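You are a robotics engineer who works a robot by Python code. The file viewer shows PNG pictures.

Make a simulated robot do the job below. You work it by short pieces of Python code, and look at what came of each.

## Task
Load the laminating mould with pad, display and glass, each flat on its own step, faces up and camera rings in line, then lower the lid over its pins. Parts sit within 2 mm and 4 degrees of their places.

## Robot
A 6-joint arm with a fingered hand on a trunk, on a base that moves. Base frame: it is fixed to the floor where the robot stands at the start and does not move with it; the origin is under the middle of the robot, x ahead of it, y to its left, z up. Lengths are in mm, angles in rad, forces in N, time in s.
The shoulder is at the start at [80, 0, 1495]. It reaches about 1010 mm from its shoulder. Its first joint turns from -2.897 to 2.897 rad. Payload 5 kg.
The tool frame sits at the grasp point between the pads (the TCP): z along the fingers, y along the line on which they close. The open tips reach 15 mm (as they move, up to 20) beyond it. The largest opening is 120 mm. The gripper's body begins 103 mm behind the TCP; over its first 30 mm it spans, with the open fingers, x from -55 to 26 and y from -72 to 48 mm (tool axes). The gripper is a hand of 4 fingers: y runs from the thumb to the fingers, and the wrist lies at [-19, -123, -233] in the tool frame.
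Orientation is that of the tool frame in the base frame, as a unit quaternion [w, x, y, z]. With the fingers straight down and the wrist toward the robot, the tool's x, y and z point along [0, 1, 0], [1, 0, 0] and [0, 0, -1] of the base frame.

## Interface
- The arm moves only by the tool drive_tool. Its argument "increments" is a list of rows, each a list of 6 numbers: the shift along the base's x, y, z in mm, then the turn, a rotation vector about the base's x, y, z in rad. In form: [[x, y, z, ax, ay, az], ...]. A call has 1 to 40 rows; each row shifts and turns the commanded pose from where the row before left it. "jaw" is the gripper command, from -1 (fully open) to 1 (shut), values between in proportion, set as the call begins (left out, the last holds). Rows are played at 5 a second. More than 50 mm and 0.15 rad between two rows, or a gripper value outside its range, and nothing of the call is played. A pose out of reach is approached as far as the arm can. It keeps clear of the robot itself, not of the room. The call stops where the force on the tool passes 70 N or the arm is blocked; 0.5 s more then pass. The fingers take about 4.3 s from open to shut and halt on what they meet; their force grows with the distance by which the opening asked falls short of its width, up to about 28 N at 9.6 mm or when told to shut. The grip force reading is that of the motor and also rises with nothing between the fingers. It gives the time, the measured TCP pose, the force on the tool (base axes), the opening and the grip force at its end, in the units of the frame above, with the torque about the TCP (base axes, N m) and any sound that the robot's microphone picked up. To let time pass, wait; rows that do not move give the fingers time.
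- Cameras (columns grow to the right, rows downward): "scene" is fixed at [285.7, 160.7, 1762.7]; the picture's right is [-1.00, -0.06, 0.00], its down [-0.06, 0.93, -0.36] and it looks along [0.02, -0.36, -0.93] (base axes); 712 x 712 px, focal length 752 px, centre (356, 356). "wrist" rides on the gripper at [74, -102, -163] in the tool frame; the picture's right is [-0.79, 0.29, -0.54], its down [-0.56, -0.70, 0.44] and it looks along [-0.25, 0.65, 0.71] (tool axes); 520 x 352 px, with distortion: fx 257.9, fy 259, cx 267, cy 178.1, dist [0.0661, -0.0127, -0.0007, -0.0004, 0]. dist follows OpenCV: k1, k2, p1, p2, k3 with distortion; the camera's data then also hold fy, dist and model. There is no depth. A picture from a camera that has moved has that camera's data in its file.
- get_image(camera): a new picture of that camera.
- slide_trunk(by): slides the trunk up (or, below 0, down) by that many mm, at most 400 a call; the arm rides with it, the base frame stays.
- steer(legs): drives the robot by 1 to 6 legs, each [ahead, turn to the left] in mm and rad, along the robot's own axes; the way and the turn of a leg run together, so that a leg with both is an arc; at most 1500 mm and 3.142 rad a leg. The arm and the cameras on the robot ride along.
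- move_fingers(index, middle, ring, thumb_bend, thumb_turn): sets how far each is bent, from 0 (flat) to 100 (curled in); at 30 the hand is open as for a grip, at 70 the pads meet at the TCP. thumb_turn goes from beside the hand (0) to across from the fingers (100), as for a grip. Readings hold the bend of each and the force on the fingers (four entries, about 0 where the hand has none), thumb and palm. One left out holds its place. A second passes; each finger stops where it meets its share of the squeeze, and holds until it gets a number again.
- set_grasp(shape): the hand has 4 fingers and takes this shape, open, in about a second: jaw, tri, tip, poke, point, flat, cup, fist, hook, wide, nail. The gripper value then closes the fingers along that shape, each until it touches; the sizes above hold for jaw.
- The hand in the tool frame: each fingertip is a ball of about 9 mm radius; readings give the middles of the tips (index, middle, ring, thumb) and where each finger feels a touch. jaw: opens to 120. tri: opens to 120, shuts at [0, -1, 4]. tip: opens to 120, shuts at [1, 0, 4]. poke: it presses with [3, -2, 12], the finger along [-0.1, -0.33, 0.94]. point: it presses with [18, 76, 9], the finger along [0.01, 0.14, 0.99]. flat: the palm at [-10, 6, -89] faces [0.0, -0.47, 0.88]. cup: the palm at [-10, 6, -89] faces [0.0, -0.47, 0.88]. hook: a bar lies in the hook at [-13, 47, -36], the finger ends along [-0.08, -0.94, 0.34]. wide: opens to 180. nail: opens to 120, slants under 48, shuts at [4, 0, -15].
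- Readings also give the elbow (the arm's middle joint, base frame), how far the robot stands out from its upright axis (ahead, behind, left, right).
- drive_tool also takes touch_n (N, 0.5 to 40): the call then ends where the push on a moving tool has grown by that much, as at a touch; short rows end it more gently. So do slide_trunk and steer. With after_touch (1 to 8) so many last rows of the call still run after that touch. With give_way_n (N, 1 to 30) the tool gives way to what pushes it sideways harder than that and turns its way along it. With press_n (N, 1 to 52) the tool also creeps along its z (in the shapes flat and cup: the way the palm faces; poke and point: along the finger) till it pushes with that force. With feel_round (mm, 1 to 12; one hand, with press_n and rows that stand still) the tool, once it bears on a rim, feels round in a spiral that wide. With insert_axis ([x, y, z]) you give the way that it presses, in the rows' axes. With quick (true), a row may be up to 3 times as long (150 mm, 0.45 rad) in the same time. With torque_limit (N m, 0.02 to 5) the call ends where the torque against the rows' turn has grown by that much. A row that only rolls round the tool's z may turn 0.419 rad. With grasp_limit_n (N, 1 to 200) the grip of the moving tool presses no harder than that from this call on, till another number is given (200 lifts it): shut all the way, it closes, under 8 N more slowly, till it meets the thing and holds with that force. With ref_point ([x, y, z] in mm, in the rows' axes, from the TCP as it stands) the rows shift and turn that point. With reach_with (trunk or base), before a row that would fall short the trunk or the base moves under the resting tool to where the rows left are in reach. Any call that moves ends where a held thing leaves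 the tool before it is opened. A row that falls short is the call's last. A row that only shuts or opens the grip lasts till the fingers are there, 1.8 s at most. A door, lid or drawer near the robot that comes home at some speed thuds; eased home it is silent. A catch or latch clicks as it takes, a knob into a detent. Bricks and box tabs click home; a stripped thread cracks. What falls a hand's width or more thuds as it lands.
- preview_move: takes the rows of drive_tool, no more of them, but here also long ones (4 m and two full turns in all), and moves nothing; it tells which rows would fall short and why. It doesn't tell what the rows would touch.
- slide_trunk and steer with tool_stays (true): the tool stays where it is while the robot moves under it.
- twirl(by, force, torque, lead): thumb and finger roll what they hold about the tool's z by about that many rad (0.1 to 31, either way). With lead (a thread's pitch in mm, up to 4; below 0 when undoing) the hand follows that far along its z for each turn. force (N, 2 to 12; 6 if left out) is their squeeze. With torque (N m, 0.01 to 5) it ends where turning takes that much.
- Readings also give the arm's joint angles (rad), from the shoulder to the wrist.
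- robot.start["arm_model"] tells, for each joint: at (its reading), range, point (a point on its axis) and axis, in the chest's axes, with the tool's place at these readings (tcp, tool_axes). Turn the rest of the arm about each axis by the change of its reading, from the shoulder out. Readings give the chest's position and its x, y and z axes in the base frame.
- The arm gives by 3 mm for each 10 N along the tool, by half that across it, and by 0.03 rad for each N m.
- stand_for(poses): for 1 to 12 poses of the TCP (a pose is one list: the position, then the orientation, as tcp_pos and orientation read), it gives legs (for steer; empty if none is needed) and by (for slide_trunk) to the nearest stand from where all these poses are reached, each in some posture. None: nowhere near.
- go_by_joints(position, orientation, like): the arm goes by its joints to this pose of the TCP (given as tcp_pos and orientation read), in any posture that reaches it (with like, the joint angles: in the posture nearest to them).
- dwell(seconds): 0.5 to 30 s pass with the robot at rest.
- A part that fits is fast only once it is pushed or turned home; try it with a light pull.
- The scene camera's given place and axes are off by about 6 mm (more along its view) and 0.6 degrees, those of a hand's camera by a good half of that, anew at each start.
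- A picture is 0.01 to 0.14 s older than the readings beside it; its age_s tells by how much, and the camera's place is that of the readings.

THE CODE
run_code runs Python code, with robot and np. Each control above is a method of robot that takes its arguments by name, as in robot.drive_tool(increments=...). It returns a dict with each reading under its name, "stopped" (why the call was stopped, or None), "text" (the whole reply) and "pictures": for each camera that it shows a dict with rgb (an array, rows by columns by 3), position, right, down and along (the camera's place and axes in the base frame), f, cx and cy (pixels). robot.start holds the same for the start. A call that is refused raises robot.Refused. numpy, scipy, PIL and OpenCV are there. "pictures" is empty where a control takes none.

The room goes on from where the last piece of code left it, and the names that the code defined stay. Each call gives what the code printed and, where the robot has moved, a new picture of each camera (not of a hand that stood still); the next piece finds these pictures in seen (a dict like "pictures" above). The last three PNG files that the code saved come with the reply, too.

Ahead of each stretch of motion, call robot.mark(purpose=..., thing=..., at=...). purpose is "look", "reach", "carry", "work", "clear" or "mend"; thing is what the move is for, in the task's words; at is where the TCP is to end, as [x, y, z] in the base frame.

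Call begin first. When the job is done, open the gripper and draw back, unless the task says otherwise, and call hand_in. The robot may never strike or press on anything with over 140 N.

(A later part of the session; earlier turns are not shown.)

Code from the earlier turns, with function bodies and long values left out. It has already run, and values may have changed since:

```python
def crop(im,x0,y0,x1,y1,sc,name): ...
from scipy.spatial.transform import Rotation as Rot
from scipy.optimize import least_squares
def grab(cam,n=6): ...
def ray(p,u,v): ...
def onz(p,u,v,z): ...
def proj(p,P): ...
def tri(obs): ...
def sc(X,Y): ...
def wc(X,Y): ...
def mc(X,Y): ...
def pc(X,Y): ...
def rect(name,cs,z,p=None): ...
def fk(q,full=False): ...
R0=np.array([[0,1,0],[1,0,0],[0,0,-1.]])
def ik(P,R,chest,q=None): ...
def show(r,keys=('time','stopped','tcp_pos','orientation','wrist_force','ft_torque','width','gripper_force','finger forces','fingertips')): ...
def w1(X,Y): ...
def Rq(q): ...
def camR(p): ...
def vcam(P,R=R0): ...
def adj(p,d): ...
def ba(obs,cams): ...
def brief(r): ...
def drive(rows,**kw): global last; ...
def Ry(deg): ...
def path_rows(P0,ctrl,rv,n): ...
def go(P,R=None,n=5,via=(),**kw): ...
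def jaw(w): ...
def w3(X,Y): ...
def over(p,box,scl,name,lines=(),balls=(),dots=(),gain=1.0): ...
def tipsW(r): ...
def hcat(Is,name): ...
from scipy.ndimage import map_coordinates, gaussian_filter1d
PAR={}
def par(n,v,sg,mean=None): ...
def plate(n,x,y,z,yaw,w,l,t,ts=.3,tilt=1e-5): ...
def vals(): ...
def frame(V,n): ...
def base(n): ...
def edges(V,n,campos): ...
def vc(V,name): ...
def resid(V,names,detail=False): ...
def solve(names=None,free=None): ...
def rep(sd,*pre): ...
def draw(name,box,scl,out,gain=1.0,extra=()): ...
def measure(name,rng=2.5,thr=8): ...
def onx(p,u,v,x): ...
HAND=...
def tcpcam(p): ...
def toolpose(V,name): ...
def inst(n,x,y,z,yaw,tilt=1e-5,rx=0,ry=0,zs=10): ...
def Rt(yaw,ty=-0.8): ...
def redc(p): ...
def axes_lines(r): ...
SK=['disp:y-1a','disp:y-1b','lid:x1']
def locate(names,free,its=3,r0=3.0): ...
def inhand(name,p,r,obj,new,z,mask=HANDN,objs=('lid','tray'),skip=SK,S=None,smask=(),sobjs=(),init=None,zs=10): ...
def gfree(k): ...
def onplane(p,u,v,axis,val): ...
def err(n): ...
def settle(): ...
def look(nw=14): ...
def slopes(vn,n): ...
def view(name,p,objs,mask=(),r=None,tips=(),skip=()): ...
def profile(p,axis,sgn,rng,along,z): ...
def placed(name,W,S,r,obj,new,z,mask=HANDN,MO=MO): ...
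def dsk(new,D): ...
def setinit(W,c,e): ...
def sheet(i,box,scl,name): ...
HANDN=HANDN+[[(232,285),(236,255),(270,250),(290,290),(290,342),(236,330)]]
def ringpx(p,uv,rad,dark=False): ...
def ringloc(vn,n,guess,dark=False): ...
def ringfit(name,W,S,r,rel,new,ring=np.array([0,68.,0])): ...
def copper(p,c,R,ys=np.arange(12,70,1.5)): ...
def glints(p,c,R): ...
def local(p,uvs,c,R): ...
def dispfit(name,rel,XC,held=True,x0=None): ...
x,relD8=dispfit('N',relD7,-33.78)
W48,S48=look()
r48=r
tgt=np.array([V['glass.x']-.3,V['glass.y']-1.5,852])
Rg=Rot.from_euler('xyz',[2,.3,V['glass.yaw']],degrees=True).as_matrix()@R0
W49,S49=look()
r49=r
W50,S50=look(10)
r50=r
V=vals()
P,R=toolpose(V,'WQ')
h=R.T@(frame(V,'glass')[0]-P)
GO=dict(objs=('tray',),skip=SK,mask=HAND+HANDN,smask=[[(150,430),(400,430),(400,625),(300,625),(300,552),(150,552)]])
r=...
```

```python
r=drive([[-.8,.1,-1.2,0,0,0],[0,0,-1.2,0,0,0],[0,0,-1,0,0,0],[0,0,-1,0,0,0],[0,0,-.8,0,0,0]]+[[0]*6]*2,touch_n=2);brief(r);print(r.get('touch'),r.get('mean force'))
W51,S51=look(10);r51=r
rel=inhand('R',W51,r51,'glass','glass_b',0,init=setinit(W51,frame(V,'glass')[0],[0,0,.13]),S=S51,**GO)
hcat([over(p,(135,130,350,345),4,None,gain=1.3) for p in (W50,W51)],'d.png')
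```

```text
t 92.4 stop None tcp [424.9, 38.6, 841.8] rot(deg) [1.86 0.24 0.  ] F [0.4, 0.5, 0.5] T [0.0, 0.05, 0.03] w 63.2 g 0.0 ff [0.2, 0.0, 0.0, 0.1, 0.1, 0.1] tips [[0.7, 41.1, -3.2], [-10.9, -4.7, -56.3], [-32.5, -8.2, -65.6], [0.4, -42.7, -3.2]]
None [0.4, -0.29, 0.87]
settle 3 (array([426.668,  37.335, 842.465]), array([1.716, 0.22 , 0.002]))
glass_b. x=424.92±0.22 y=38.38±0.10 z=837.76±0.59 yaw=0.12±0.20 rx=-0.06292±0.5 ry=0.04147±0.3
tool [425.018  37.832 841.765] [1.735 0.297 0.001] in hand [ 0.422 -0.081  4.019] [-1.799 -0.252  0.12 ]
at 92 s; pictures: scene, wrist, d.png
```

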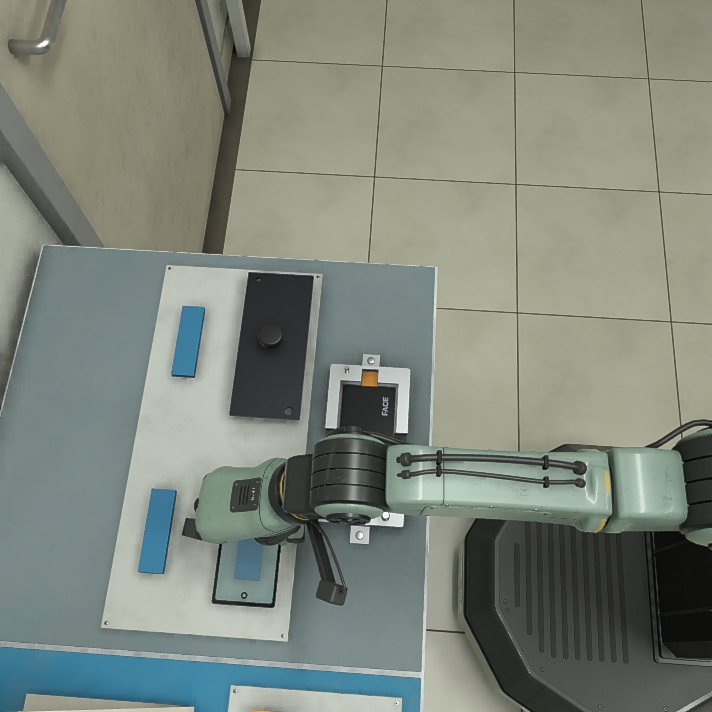

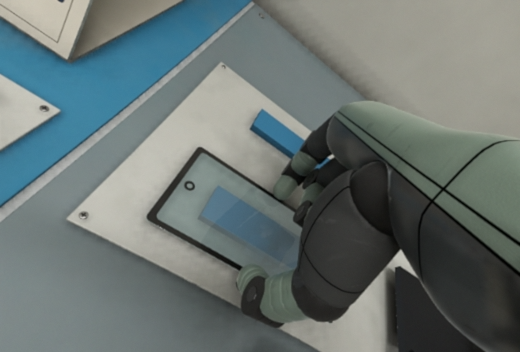

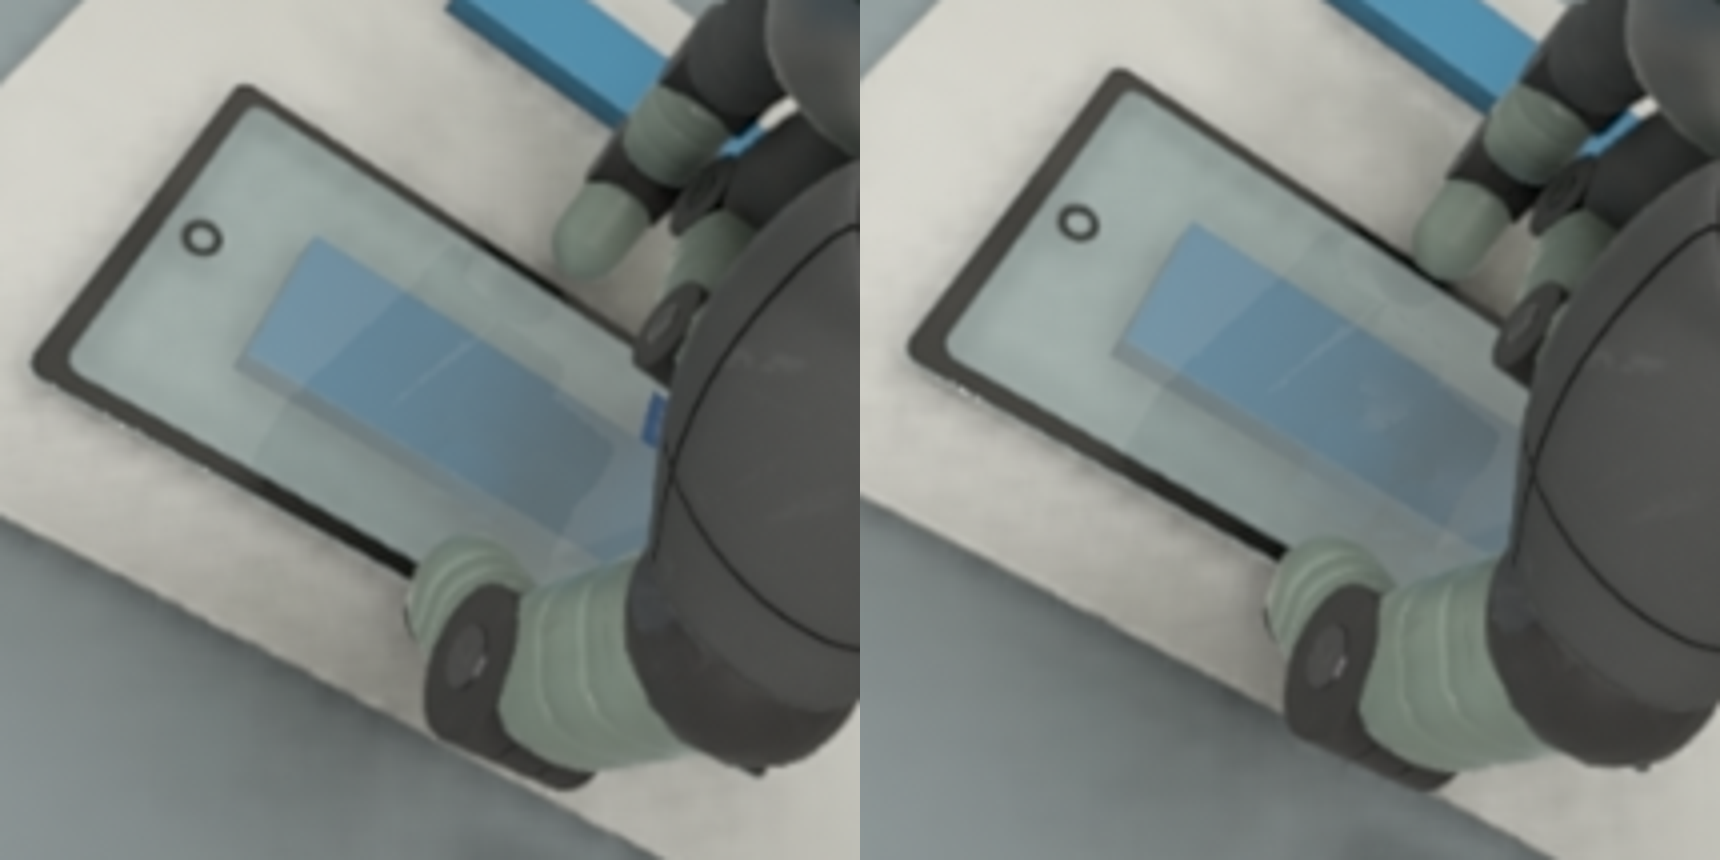

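```python
r=drive([[0,0,-.7,0,0,0]]*2+[[0]*6],touch_n=3);brief(r);print(r.get('touch'),r.get('mean force'))
W52,S52=look(10);r52=r
rel=inhand('T',W52,r52,'glass','glass_c',0,init=setinit(W52,frame(V,'glass')[0],[0,0,.13]),S=S52,**GO)
if abs(PAR['glass_c.ry'][0])<2 and rel[0][2]<3.2:
    r=drive([[0]*6]*4,jaw=jaw(58),grasp_limit_n=5);brief(r);print(r.get('touch'),r.get('mean force'))
    W53,S53=look(10);r53=r
    rel=inhand('U',W53,r53,'glass','glass_d',0,init=rel,S=S53,**GO)
    hcat([over(p,(135,130,350,345),4,None,gain=1.3) for p in (W52,W53)],'d.png')
```

```text
t 93.2 stop None tcp [425.4, 37.7, 840.1] rot(deg) [1.86 0.24 0.  ] F [0.8, -0.2, 1.2] T [0.02, 0.02, 0.02] w 63.2 g 0.1 ff [0.6, 0.1, 0.0, 0.0, 0.7, 0.0] tips [[0.7, 41.1, -3.2], [-10.9, -4.7, -56.3], [-32.5, -8.2, -65.6], [0.4, -42.7, -3.2]]
[[0.7, 36.7, 5.2], None, None, [-0.4, -38.0, 5.3]] None
settle 3 (array([425.572,  37.804, 841.392]), array([1.795, 0.322, 0.08 ]))
glass_c. x=424.94±0.22 y=38.35±0.10 z=837.79±0.62 yaw=0.13±0.20 rx=-0.09054±0.6 ry=0.0179±0.3
tool [424.933  37.792 841.226] [1.795 0.348 0.034] in hand [0.45  0.033 3.454] [-1.887 -0.327  0.102]
at 93 s; pictures: scene, wrist
```

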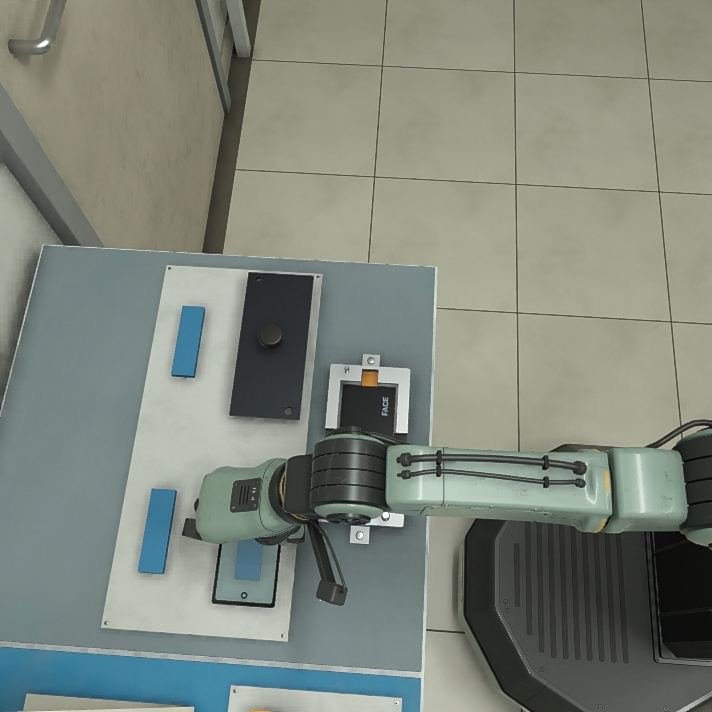

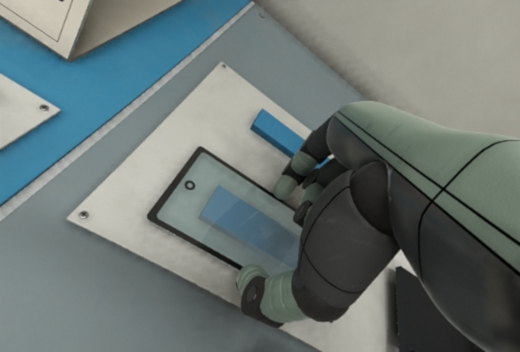

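```python
r=drive([[0,0,-.4,0,0,0]]+[[0]*6]*3,jaw=jaw(58.5),grasp_limit_n=5.5);brief(r);print(r.get('touch'),r.get('mean force'))
W53,S53=look(10);r53=r
rel=inhand('U',W53,r53,'glass','glass_d',0,init=rel,S=S53,**GO)
hcat([over(p,(135,130,350,345),4,None,gain=1.3) for p in (W52,W53)],'d.png')
```

```text
t 94.5 stop None tcp [425.1, 37.7, 840.2] rot(deg) [1.86 0.24 0.  ] F [0.9, 0.2, 2.5] T [0.03, 0.05, -0.01] w 61.6 g 5.2 ff [5.8, 0.0, 0.0, 0.0, 4.9, 0.1] tips [[0.8, 37.4, -2.9], [-11.7, -4.2, -66.7], [-33.0, -7.2, -74.2], [-0.2, -39.0, -5.6]]
[[-2.2, 35.6, 4.6], None, None, [2.8, -39.3, 5.8]] [0.09, -0.38, 3.47]
settle 3 (array([425.262,  37.766, 841.421]), array([1.825, 0.285, 0.065]))
glass_d. x=423.93±0.22 y=38.60±0.10 z=837.83±0.59 yaw=0.31±0.20 rx=-0.06772±0.5 ry=0.03742±0.3
tool [424.631  37.773 841.285] [1.825 0.309 0.025] in hand [ 0.715 -0.679  3.484] [-1.894 -0.262  0.289]
at 95 s; pictures: scene, wrist, d.png
```

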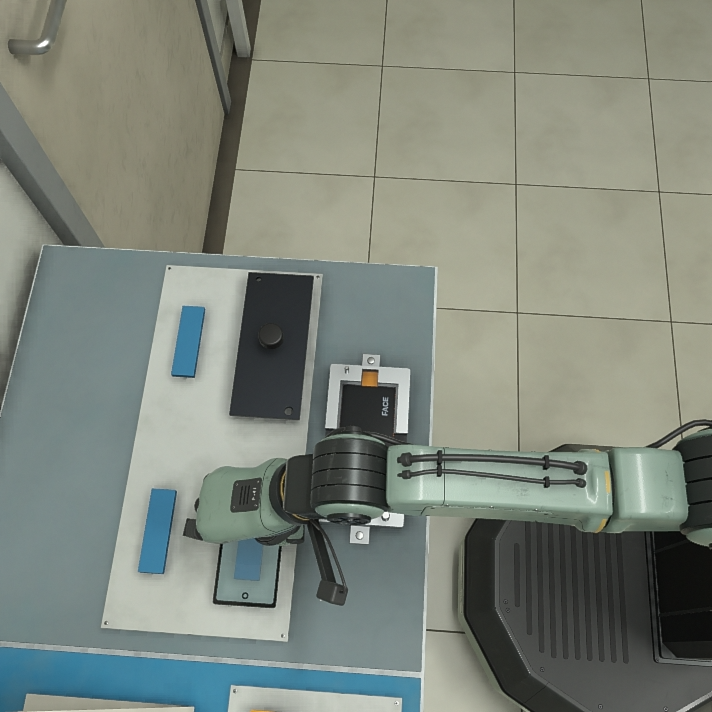

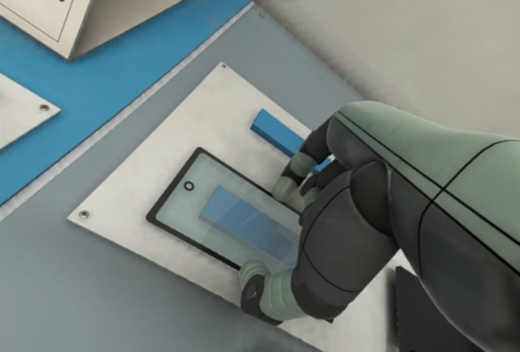

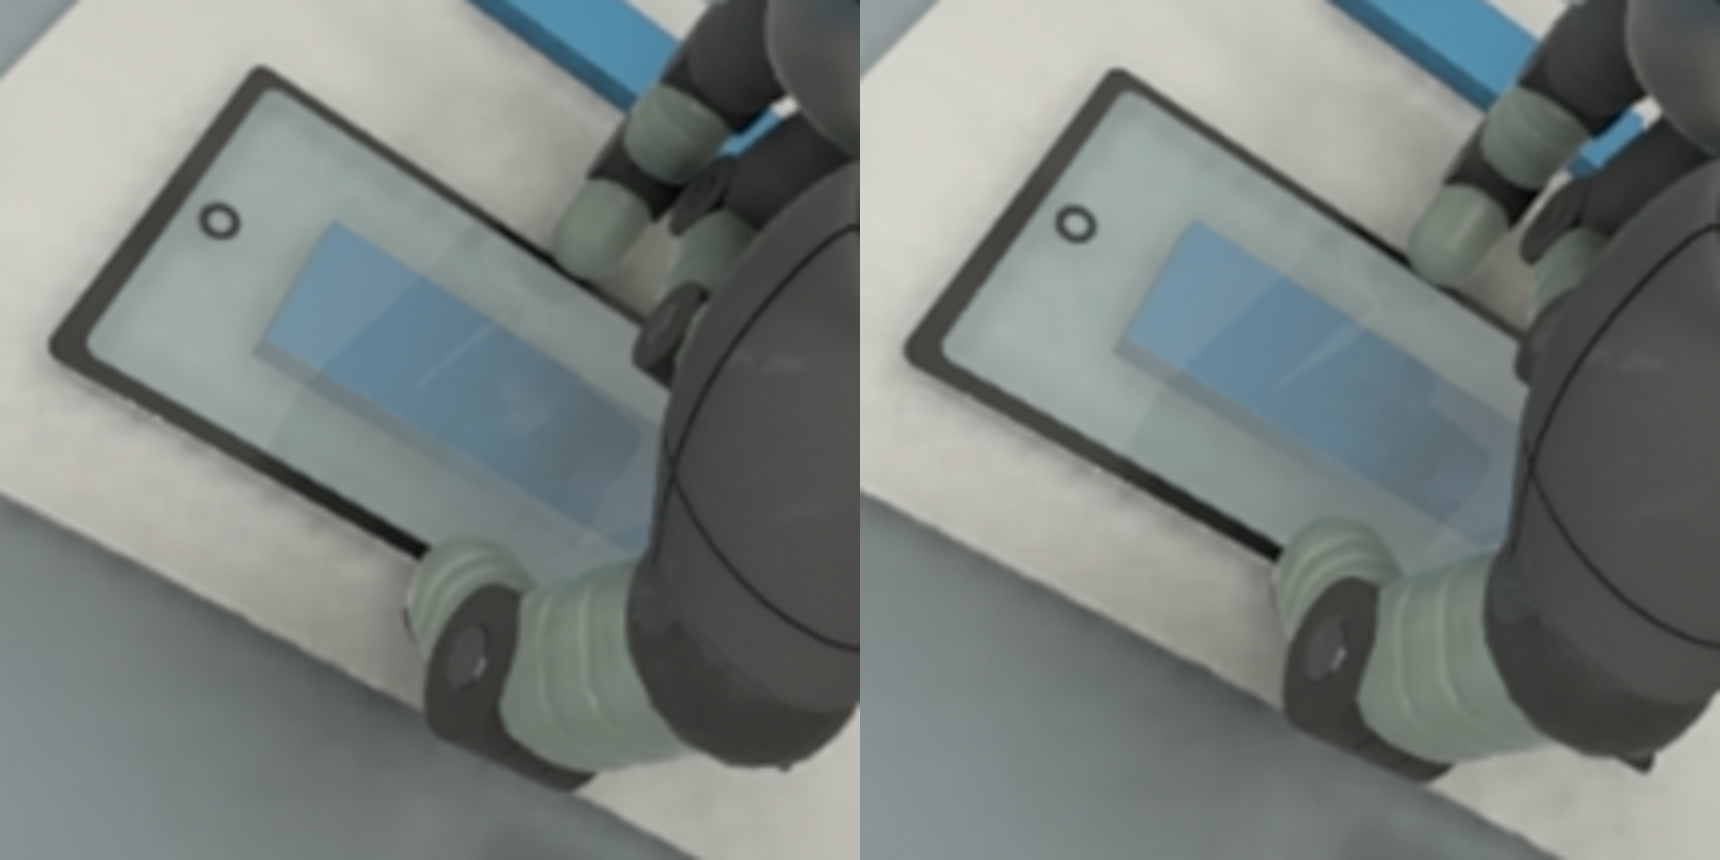

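```python
robot.mark(purpose="carry",thing="glass",at=[295,-88,841])
r=drive([[0,0,1.5,0,0,0],[0,0,2.5,0,0,0],[0,0,3,0,0,0],[0,0,2.5,0,0,0]]);brief(r);print(r.get('touch'))
W54,S54=look(10);r54=r
rel=inhand('V',W54,r54,'glass','glass_e',0,init=rel,S=S54,**GO)
hcat([over(W53,(135,130,350,345),4,None,gain=1.3),draw('WV',(135,130,350,345),4,None,gain=1.3)],'d.png')
```

```text
t 95.6 stop None tcp [425.5, 37.5, 848.5] rot(deg) [1.86 0.24 0.  ] F [0.3, -1.6, -0.4] T [0.0, -0.01, -0.01] w 61.6 g 5.2 ff [4.6, 0.0, 0.0, 0.0, 5.3, 0.1] tips [[0.8, 37.4, -2.9], [-11.6, -3.8, -68.2], [-33.1, -5.6, -77.3], [-0.2, -39.0, -5.6]]
[[-4.0, 36.9, 4.5], None, None, [4.1, -37.4, 6.6]]
settle 3 (array([424.52 ,  36.953, 848.048]), array([ 1.647,  0.39 , -0.047]))
glass_e. x=424.15±0.22 y=37.66±0.11 z=845.35±0.61 yaw=0.14±0.20 rx=-3.59±0.53 ry=0.18±0.31
tool [424.539  36.995 848.966] [ 1.656  0.359 -0.022] in hand [ 0.556 -0.369  3.631] [-5.25  -0.177  0.16 ]
at 96 s; pictures: scene, wrist, d.png
```

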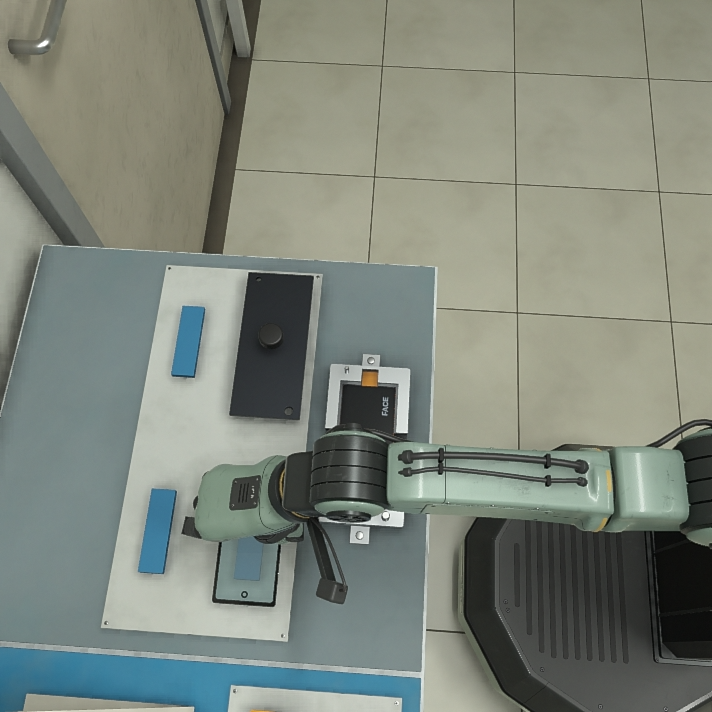

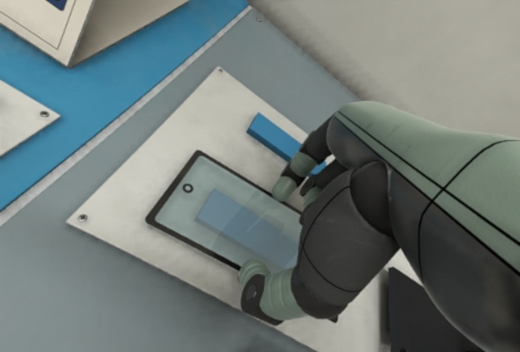

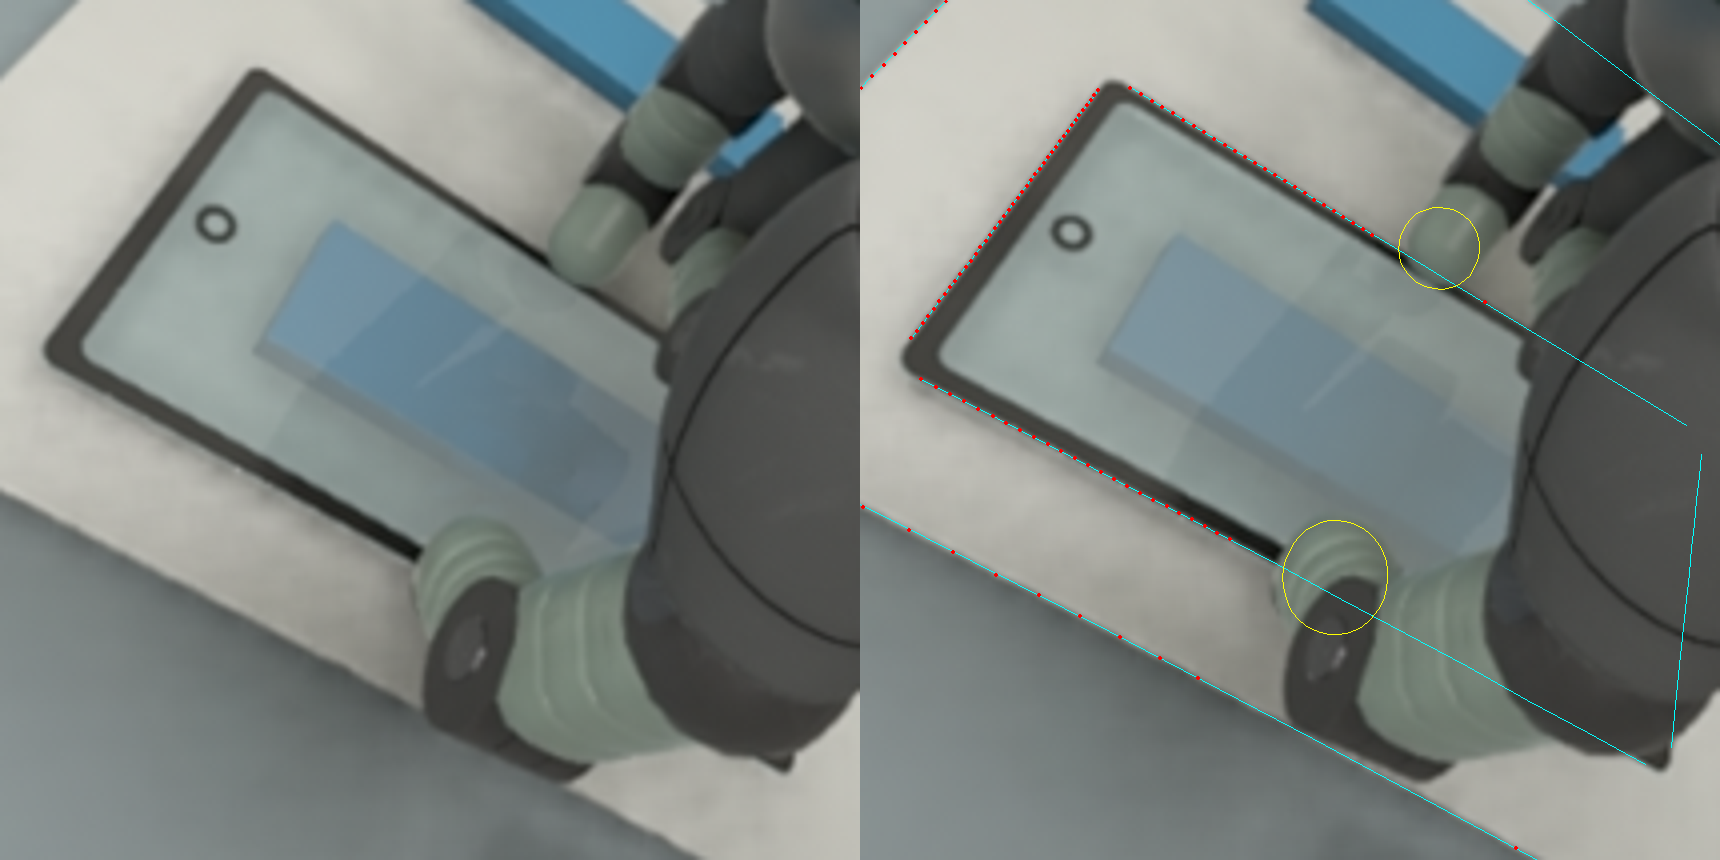

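```python
r=drive([[0,0,4,np.radians(.9),0,0],[-.5,-.5,6,np.radians(.9),0,0],[-1,-1,6,np.radians(.9),0,0],[-1,-1,4,np.radians(.9),0,0]]);brief(r);print(r.get('touch'))
W55,S55=look(10);r55=r
rel=inhand('X',W55,r55,'glass','glass_f',0,init=rel,S=S55,**GO);relG=rel
for vn,n in(('WR','glass_b'),('SR','glass_b'),('WU','glass_d'),('SU','glass_d'),('WV','glass_e'),('SV','glass_e'),('WX','glass_f'),('SX','glass_f')): print(vn,*ringloc(vn,n,[0,68,0],True))
hcat([over(W54,(135,130,350,345),4,None,gain=1.3),draw('WX',(135,130,350,345),4,None,gain=1.3)],'d.png')
```

```text
t 96.7 stop None tcp [424.4, 35.3, 869.4] rot(deg) [ 5.43 -0.08  0.24] F [1.2, 0.1, -0.8] T [-0.02, 0.02, 0.03] w 61.6 g 5.4 ff [4.6, 0.0, 0.2, 0.0, 5.3, 0.0] tips [[0.8, 37.4, -2.9], [-11.6, -3.8, -68.2], [-33.1, -5.6, -77.3], [-0.2, -39.0, -5.6]]
[[-4.3, 37.0, 5.3], None, None, [1.3, -38.4, 5.6]]
settle 3 (array([423.97 ,  33.639, 868.295]), array([ 5.263, -0.097,  0.25 ]))
glass_f. x=423.11±0.23 y=35.73±0.11 z=864.77±0.64 yaw=0.39±0.20 rx=-0.11±0.52 ry=-0.20±0.31
tool [423.579  34.834 868.119] [ 5.281 -0.08   0.28 ] in hand [ 0.59  -0.469  3.422] [-5.394 -0.097  0.127]
WR [189.328 185.747] [-0.24  68.216  0.   ]
SR [244.132 595.503] [-0.03  68.014  0.   ]
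WU [188.759 186.051] [-0.168 68.151  0.   ]
SU [245.112 595.73 ] [-0.006 67.967  0.   ]
WV [187.777 188.353] [-0.285 68.088 -0.   ]
SV [244.49  594.558] [-0.045 67.986  0.   ]
WX [188.026 188.401] [-0.174 67.9    0.   ]
SX [242.741 591.604] [-0.004 68.095  0.   ]
at 97 s; pictures: scene, wrist, d.png
```

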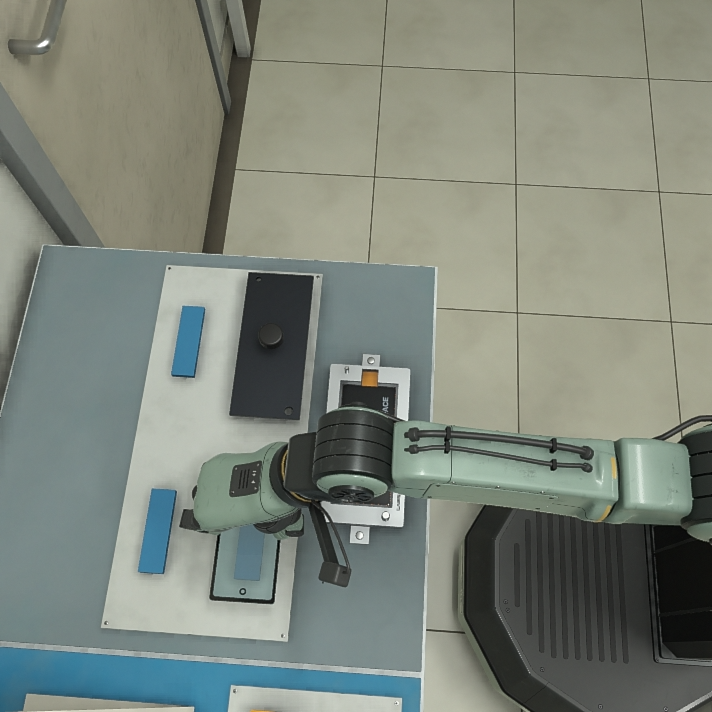

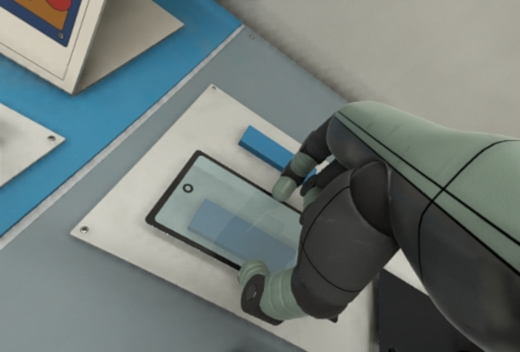

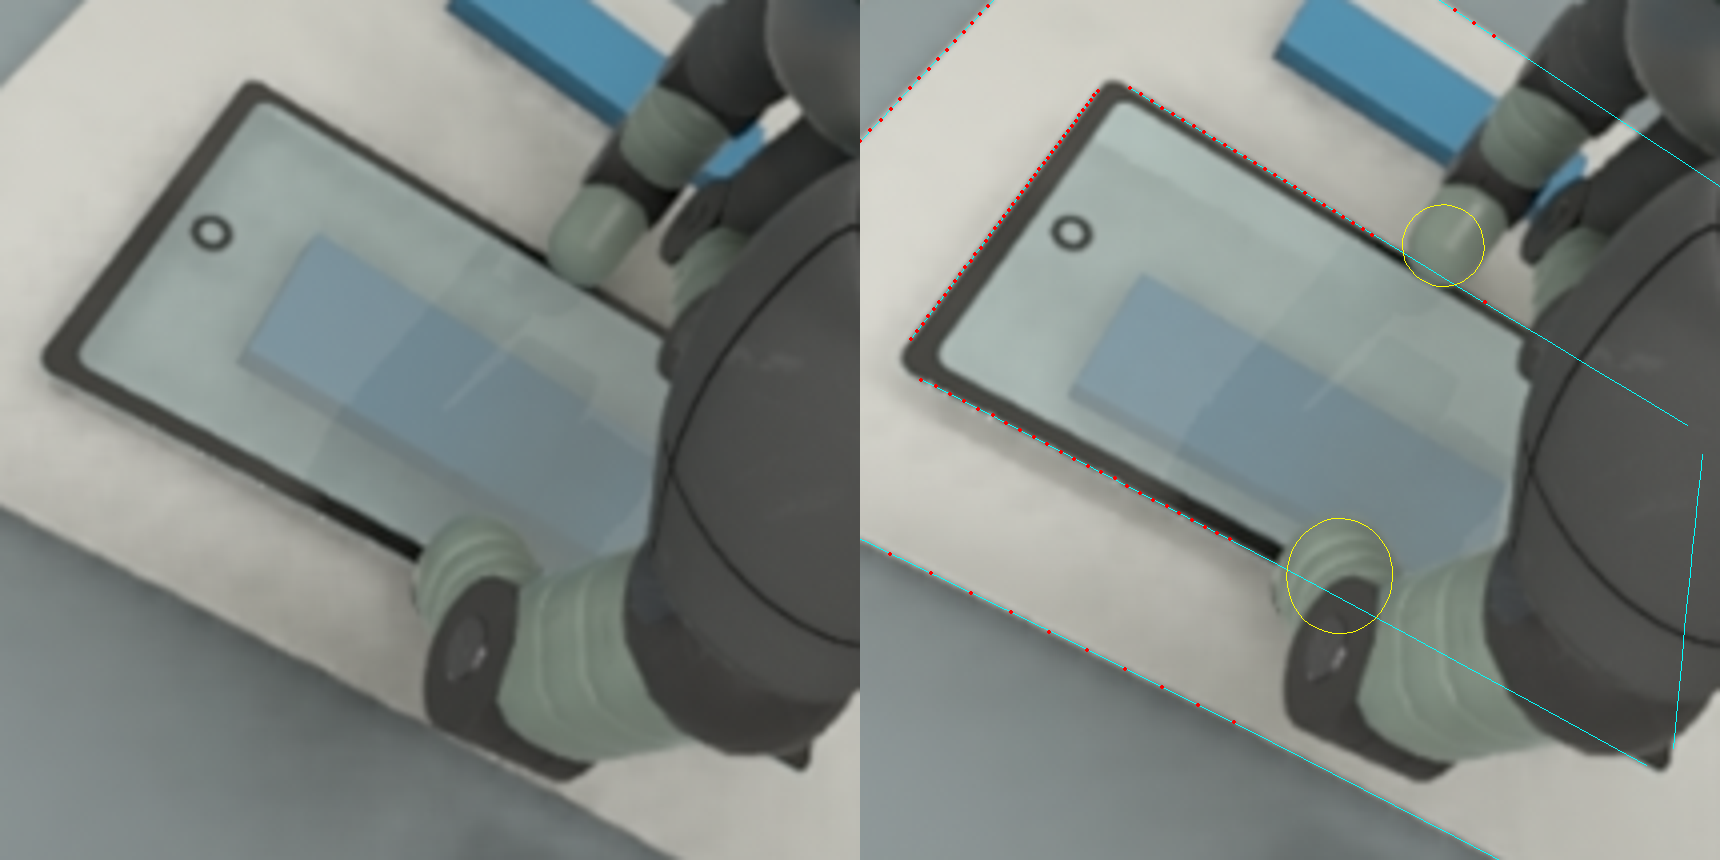

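```python
V=vals();c=frame(V,'glass_f')[0];cm,Rm=frame(V,'m');tg=np.array([cm[0]+.2,cm[1]+.4,846.5])
rows=path_rows(c,[c+[-45,-45,6],tg+[0,0,30],tg],np.radians([.1,.2,V['m.yaw']-V['glass_f.yaw']]),14)
print((np.cumsum(rows[:,:3],0)+c-[cm[0],cm[1],0]).round(0).tolist())
r=drive(rows);brief(r);print(r.get('touch'))
W56,S56=look();r56=r
def handoff(name,W,S,r,rel):
    view('W'+name,W,['m','tray'],mask=HANDN+[[(140,222),(195,143),(215,146),(300,200),(255,285),(228,272)]],r=r,skip=SK+['tray:x1','m:f1','m:f-1'])
    view('S'+name,S,[])
    locate(['W'+name],[]);V=vals();P,R=toolpose(V,'W'+name);cm,Rm=frame(V,'m')
    x=np.r_[Rm.T@(P+R@rel[0]-cm),Rot.from_matrix(Rm.T@R@rel[1]).as_euler('xyz',degrees=True)];print('tool',P,'by hand pose',x.round(2));return x
x=handoff('Y',W56,S56,r56,relG)
def outline(x,w,l):
    cm,Rm=frame(vals(),'m');R=Rm@Rot.from_euler('xyz',x[3:],degrees=True).as_matrix()
    return [([cm+Rm@x[:3]+R@[a*w/2,b*l/2,0] for a,b in((1,-.2),(1,1),(-1,1),(-1,-.2))],'magenta')]
hcat([draw('WY',(100,110,320,340),5,None,gain=1.6,extra=outline(x,74.1,159.3)),over(S56,(310,420,420,540),8,None,gain=1.6)],'d.png')
```

```text
[[122.0, 117.0, 866.0], [114.0, 109.0, 867.0], [103.0, 98.0, 868.0], [90.0, 86.0, 869.0], [76.0, 73.0, 869.0], [62.0, 59.0, 870.0], [47.0, 45.0, 869.0], [34.0, 32.0, 868.0], [22.0, 21.0, 866.0], [13.0, 12.0, 863.0], [7.0, 6.0, 859.0], [3.0, 3.0, 854.0], [1.0, 1.0, 850.0], [0.0, 0.0, 846.0]]
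t 100.0 stop None tcp [293.8, -87.0, 852.2] rot(deg) [5.59 0.08 0.24] F [0.2, -0.3, 0.4] T [-0.04, -0.01, 0.01] w 61.6 g 5.8 ff [4.5, 0.0, 0.0, 0.1, 5.3, 0.0] tips [[0.8, 37.4, -2.9], [-11.6, -3.8, -68.2], [-33.1, -5.6, -77.3], [-0.2, -39.0, -5.6]]
[[-4.7, 36.7, 5.0], None, None, [2.6, -37.8, 6.2]]
settle 3 (array([294.567, -88.836, 850.732]), array([5.368, 0.156, 0.192]))
tool [293.805 -88.892 851.561] by hand pose [-1.78 -0.83  7.66 -0.01  0.05  0.18]
at 100 s; pictures: scene, wrist, d.png
```

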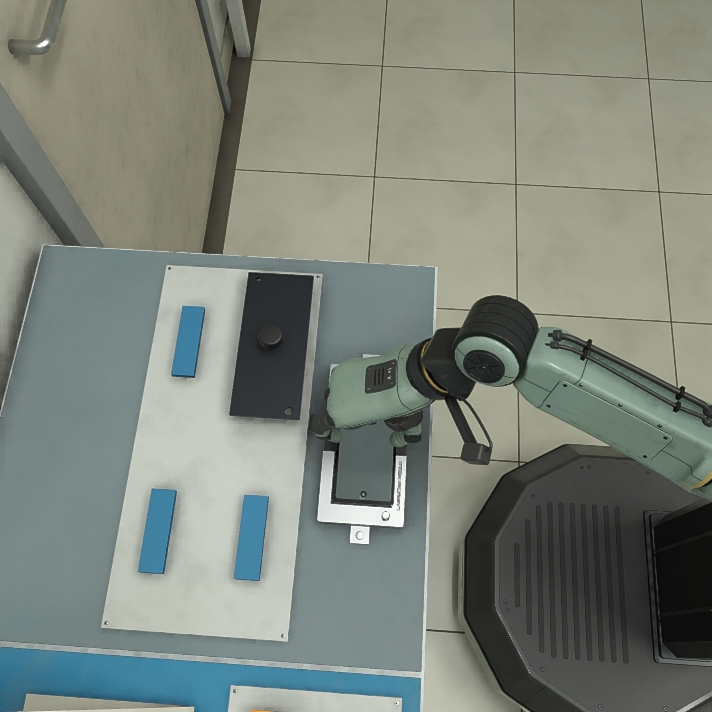

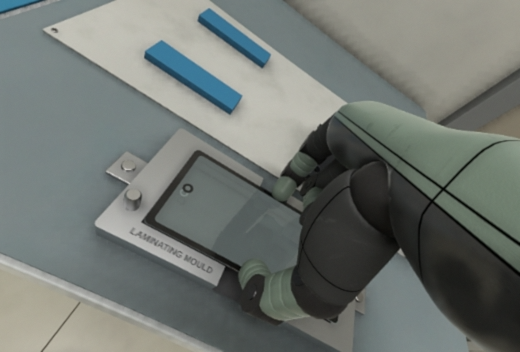

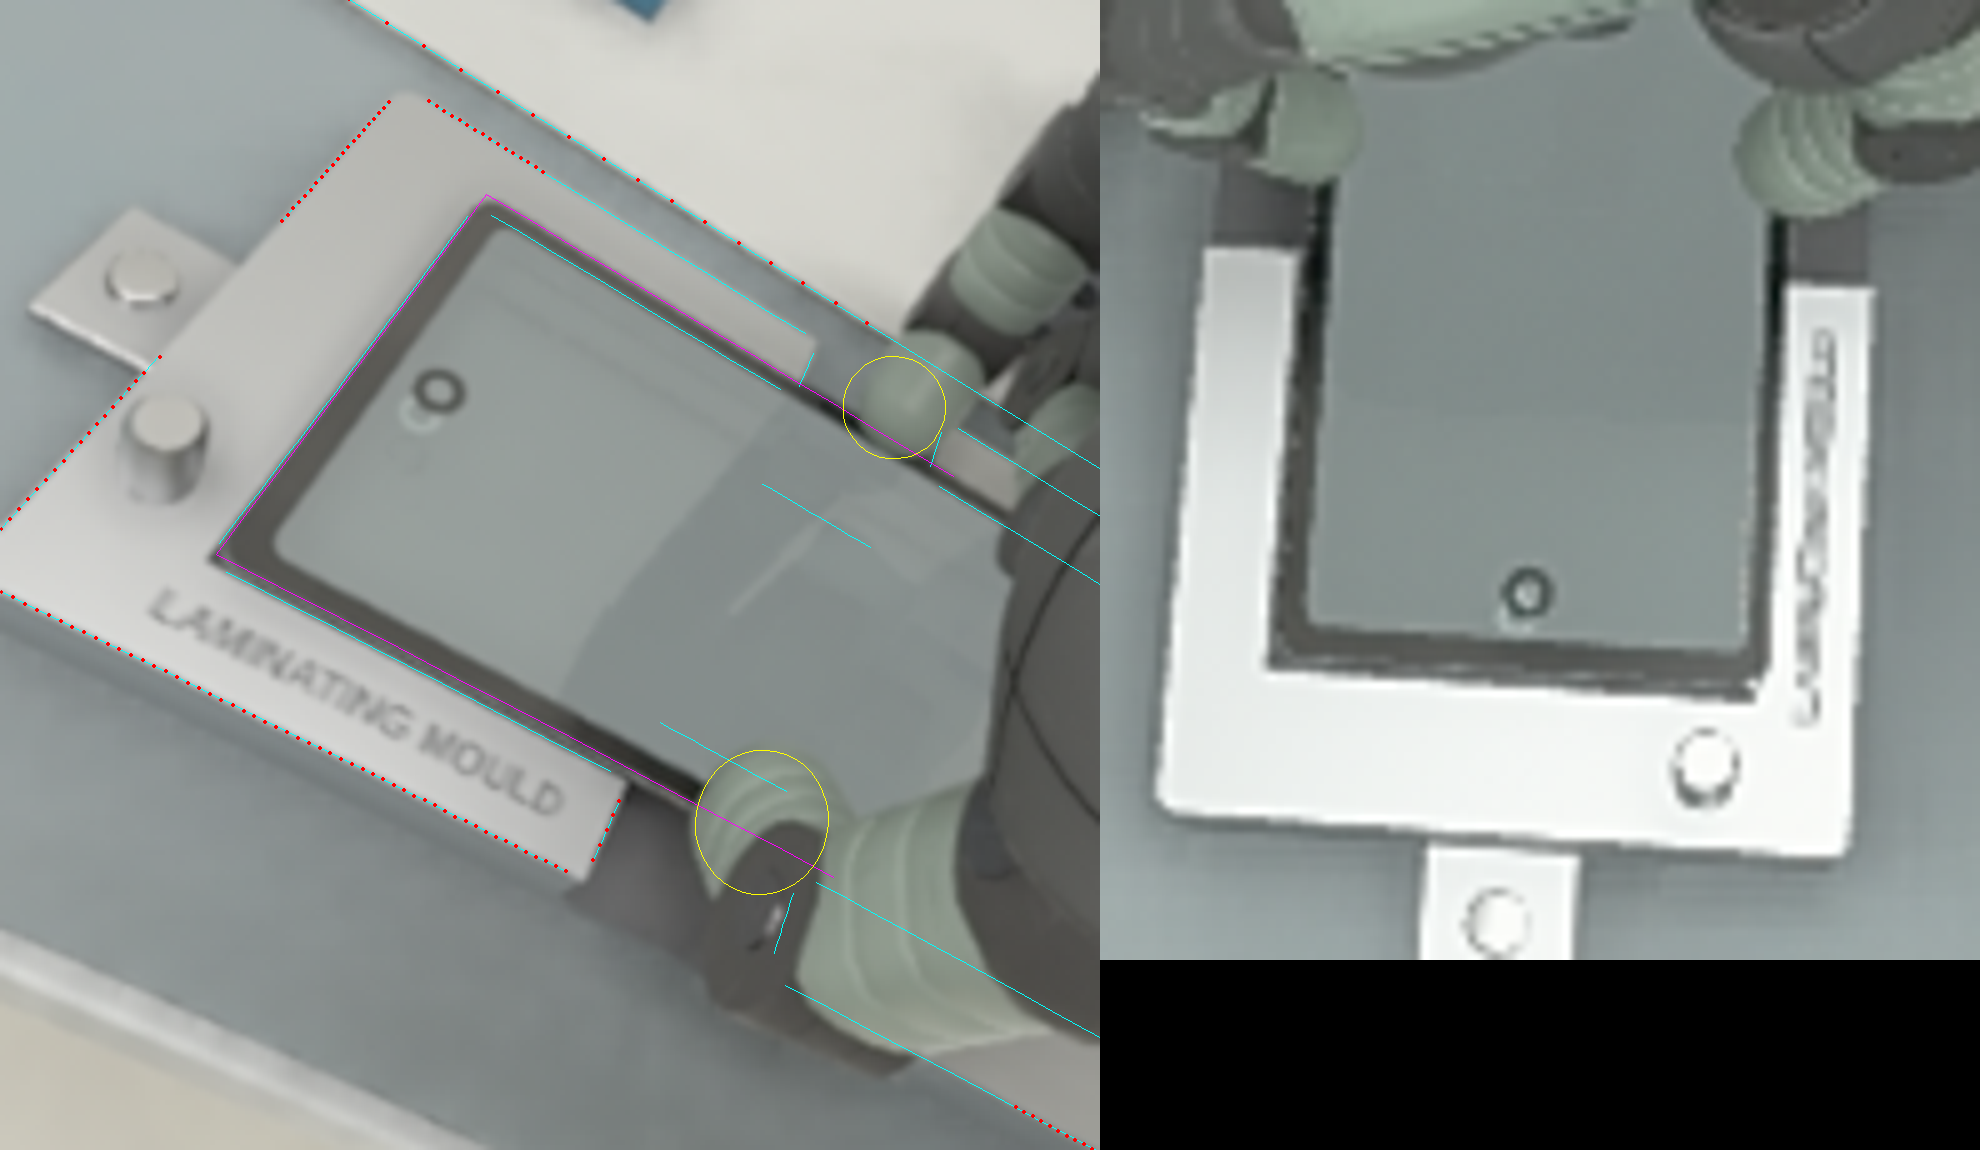

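```python
def winedges(p,c,R,hw=33.6,hl=75.0,rng=2.0):
    lum=np.asarray(p['rgb'],float).mean(2);out=[];ss=np.arange(-rng-1.5,rng+1.5,.1)
    for k,(ax,sg,h,al) in enumerate(((0,1,hw,np.arange(16,68,1.5)),(0,-1,hw,np.arange(18,68,1.5)),(1,1,hl,np.r_[np.arange(-28,-7,1.2),np.arange(8,28,1.2)]))):
        for a in al:
            pr=0
            for da in(-.5,0,.5):
                L=np.zeros((len(ss),3));L[:,ax]=sg*(h+ss);L[:,1-ax]=a+da;uv=proj(p,c+L@R.T);pr=pr+map_coordinates(lum,[uv[:,1]-.5,uv[:,0]-.5],order=1)/3
            g=-gaussian_filter1d(pr,4,order=1,mode='nearest');j=np.where(abs(ss)<=rng,g,-9).argmax()
            if g[j]>.8 and abs(ss[j])<rng-.1:
                L=np.zeros(3);L[ax]=sg*(h+ss[j]);L[1-ax]=a;out.append([*proj(p,c+R@L)[0],k,h+ss[j],a])
    return np.array(out)
V=vals();CAL={'W':[],'S':[]}
for vn,n in(('WR','glass_b'),('SR','glass_b'),('WU','glass_d'),('SU','glass_d'),('WV','glass_e'),('WX','glass_f'),('SX','glass_f'),('S1','glass'),('WP','glass')):
    m=winedges(vc(V,vn),*frame(V,n));m=m[(m[:,2]==2)|(m[:,4]>(25 if vn[0]=='S' else 0))]
    md=[np.median(m[m[:,2]==k,3]) for k in range(3)];md=[m[(m[:,2]==k)&(abs(m[:,3]-md[k])<.7),3].mean() for k in range(3)];print(vn,np.round(md,2));CAL[vn[0]].append(md)
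CAL={k:np.mean(v,0) for k,v in CAL.items()};print(CAL)
def glassfit(name,x0,held=True):
    V=vals();P,Rh=toolpose(V,'W'+name);cm,Rm=frame(V,'m');C={'W':vc(V,'W'+name),'S':vc(V,'S'+name)};x0=np.array(x0,float);x=x0.copy()
    pose=lambda x:(cm+Rm@x[:3],Rm@Rot.from_euler('xyz',x[3:],degrees=True).as_matrix())
    for it in range(3):
        M={k:winedges(p,*pose(x),hw=CAL[k][:2].mean(),hl=CAL[k][2],rng=2.5 if it==0 else 1.3) for k,p in C.items()}
        def f(x):
            rs=[(x-x0)/([3,1,.5,2,.5,2] if held else [3,3,3,2,2,2])]
            for k,m in M.items():
                L=local(C[k],m[:,:2],*pose(x));e=np.choose(m[:,2].astype(int),[L[:,0],-L[:,0],L[:,1]])-CAL[k][m[:,2].astype(int)];rs.append(e/(.25 if k=='W' else .4))
            return np.concatenate(rs)
        o=least_squares(f,x,loss='soft_l1');x=o.x
    sd=np.sqrt(np.diag(np.linalg.inv(o.jac.T@o.jac)));print(name,'glass off (x y z rx ry yaw)',x.round(2),'±',sd.round(2),[len(m) for m in M.values()],'rms %.2f'%np.sqrt(np.mean(o.fun**2)))
    c,R=pose(x);return x,(Rh.T@(c-P),Rh.T@R)
x,relG2=glassfit('Y',x)
```

```text
WR [33.6  33.76 75.09]
SR [33.6  33.74 75.02]
WU [33.61 33.74 75.05]
SU [33.57 33.75 75.13]
WV [33.62 33.75 75.07]
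WX [33.64 33.74 75.1 ]
SX [33.56 33.74 75.18]
S1 [33.51 33.77 75.06]
WP [33.4  33.8  75.11]
{'W': array([33.575, 33.758, 75.085]), 'S': array([33.56 , 33.747, 75.096])}
Y glass off (x y z rx ry yaw) [-1.62 -0.87  7.42 -0.1   0.12  0.16] ± [0.09 0.04 0.2  0.22 0.11 0.1 ] [104, 104] rms 0.50
at 100 s; pictures: none, as the robot has not moved
```

```python
r=drive([[.8,.45,-1.8,0,0,np.radians(-.08)],[.7,.35,-1.8,0,0,np.radians(-.08)],[0,0,-1.2,0,0,0],[0]*6],touch_n=2);brief(r);print(r.get('touch'))
W57,S57=look();r57=r
x=handoff('Z',W57,S57,r57,relG2);x,relG3=glassfit('Z',x)
```

```text
t 101.1 stop None tcp [296.2, -87.4, 845.2] rot(deg) [ 5.51  0.16 -0.24] F [-0.2, -0.2, -0.2] T [0.01, 0.05, -0.01] w 61.6 g 5.6 ff [4.3, 0.0, 0.0, 0.1, 5.2, 0.0] tips [[0.8, 37.4, -2.9], [-11.6, -3.8, -68.2], [-33.1, -5.6, -77.3], [-0.2, -39.0, -5.6]]
[[-4.0, 37.4, 4.5], None, None, [1.8, -37.5, 6.5]]
settle 3 (array([297.312, -88.602, 845.438]), array([ 5.299,  0.232, -0.184]))
tool [296.023 -87.892 846.011] by hand pose [ 0.6   0.13  1.87 -0.12  0.21 -0.34]
Z glass off (x y z rx ry yaw) [ 0.69  0.13  1.68 -0.1   0.14 -0.34] ± [0.09 0.04 0.2  0.21 0.11 0.09] [104, 104] rms 0.48
at 101 s; pictures: scene, wrist
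```

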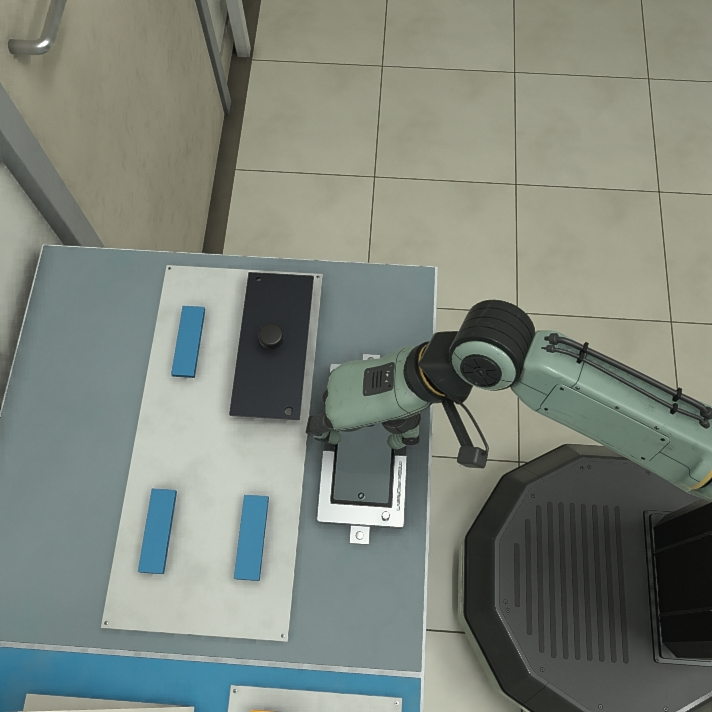

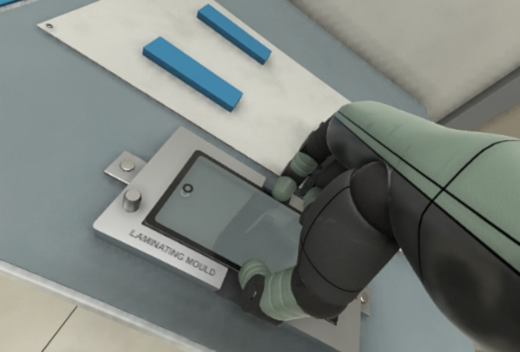

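```python
r=drive([[-.55,0,-.3,0,0,np.radians(.25)],[0,0,-.5,0,0,0],[0]*6,[0]*6],touch_n=2);brief(r);print(r.get('touch'),r.get('mean force'))
W58,S58=look();r58=r
x=handoff('a2',W58,S58,r58,relG3);x,relG4=glassfit('a2',x)
```

```text
t 102.1 stop None tcp [295.1, -85.8, 845.7] rot(deg) [5.43 0.24 0.32] F [-0.5, 1.0, -0.5] T [-0.01, -0.01, 0.0] w 61.6 g 5.5 ff [4.4, 0.1, 0.1, 0.0, 5.3, 0.0] tips [[0.8, 37.4, -2.9], [-11.6, -3.8, -68.2], [-33.1, -5.6, -77.3], [-0.2, -39.0, -5.6]]
[[-4.1, 36.5, 5.0], None, None, [2.3, -37.9, 6.2]] [0.19, -0.04, 0.05]
settle 3 (array([295.139, -85.645, 845.371]), array([5.386, 0.297, 0.263]))
tool [294.803 -86.796 845.435] by hand pose [-0.53  1.22  1.1  -0.09  0.18  0.18]
a2 glass off (x y z rx ry yaw) [-0.58  1.24  1.18  0.    0.14  0.18] ± [0.09 0.04 0.2  0.21 0.11 0.1 ] [104, 104] rms 0.50
at 102 s; pictures: scene, wrist
```

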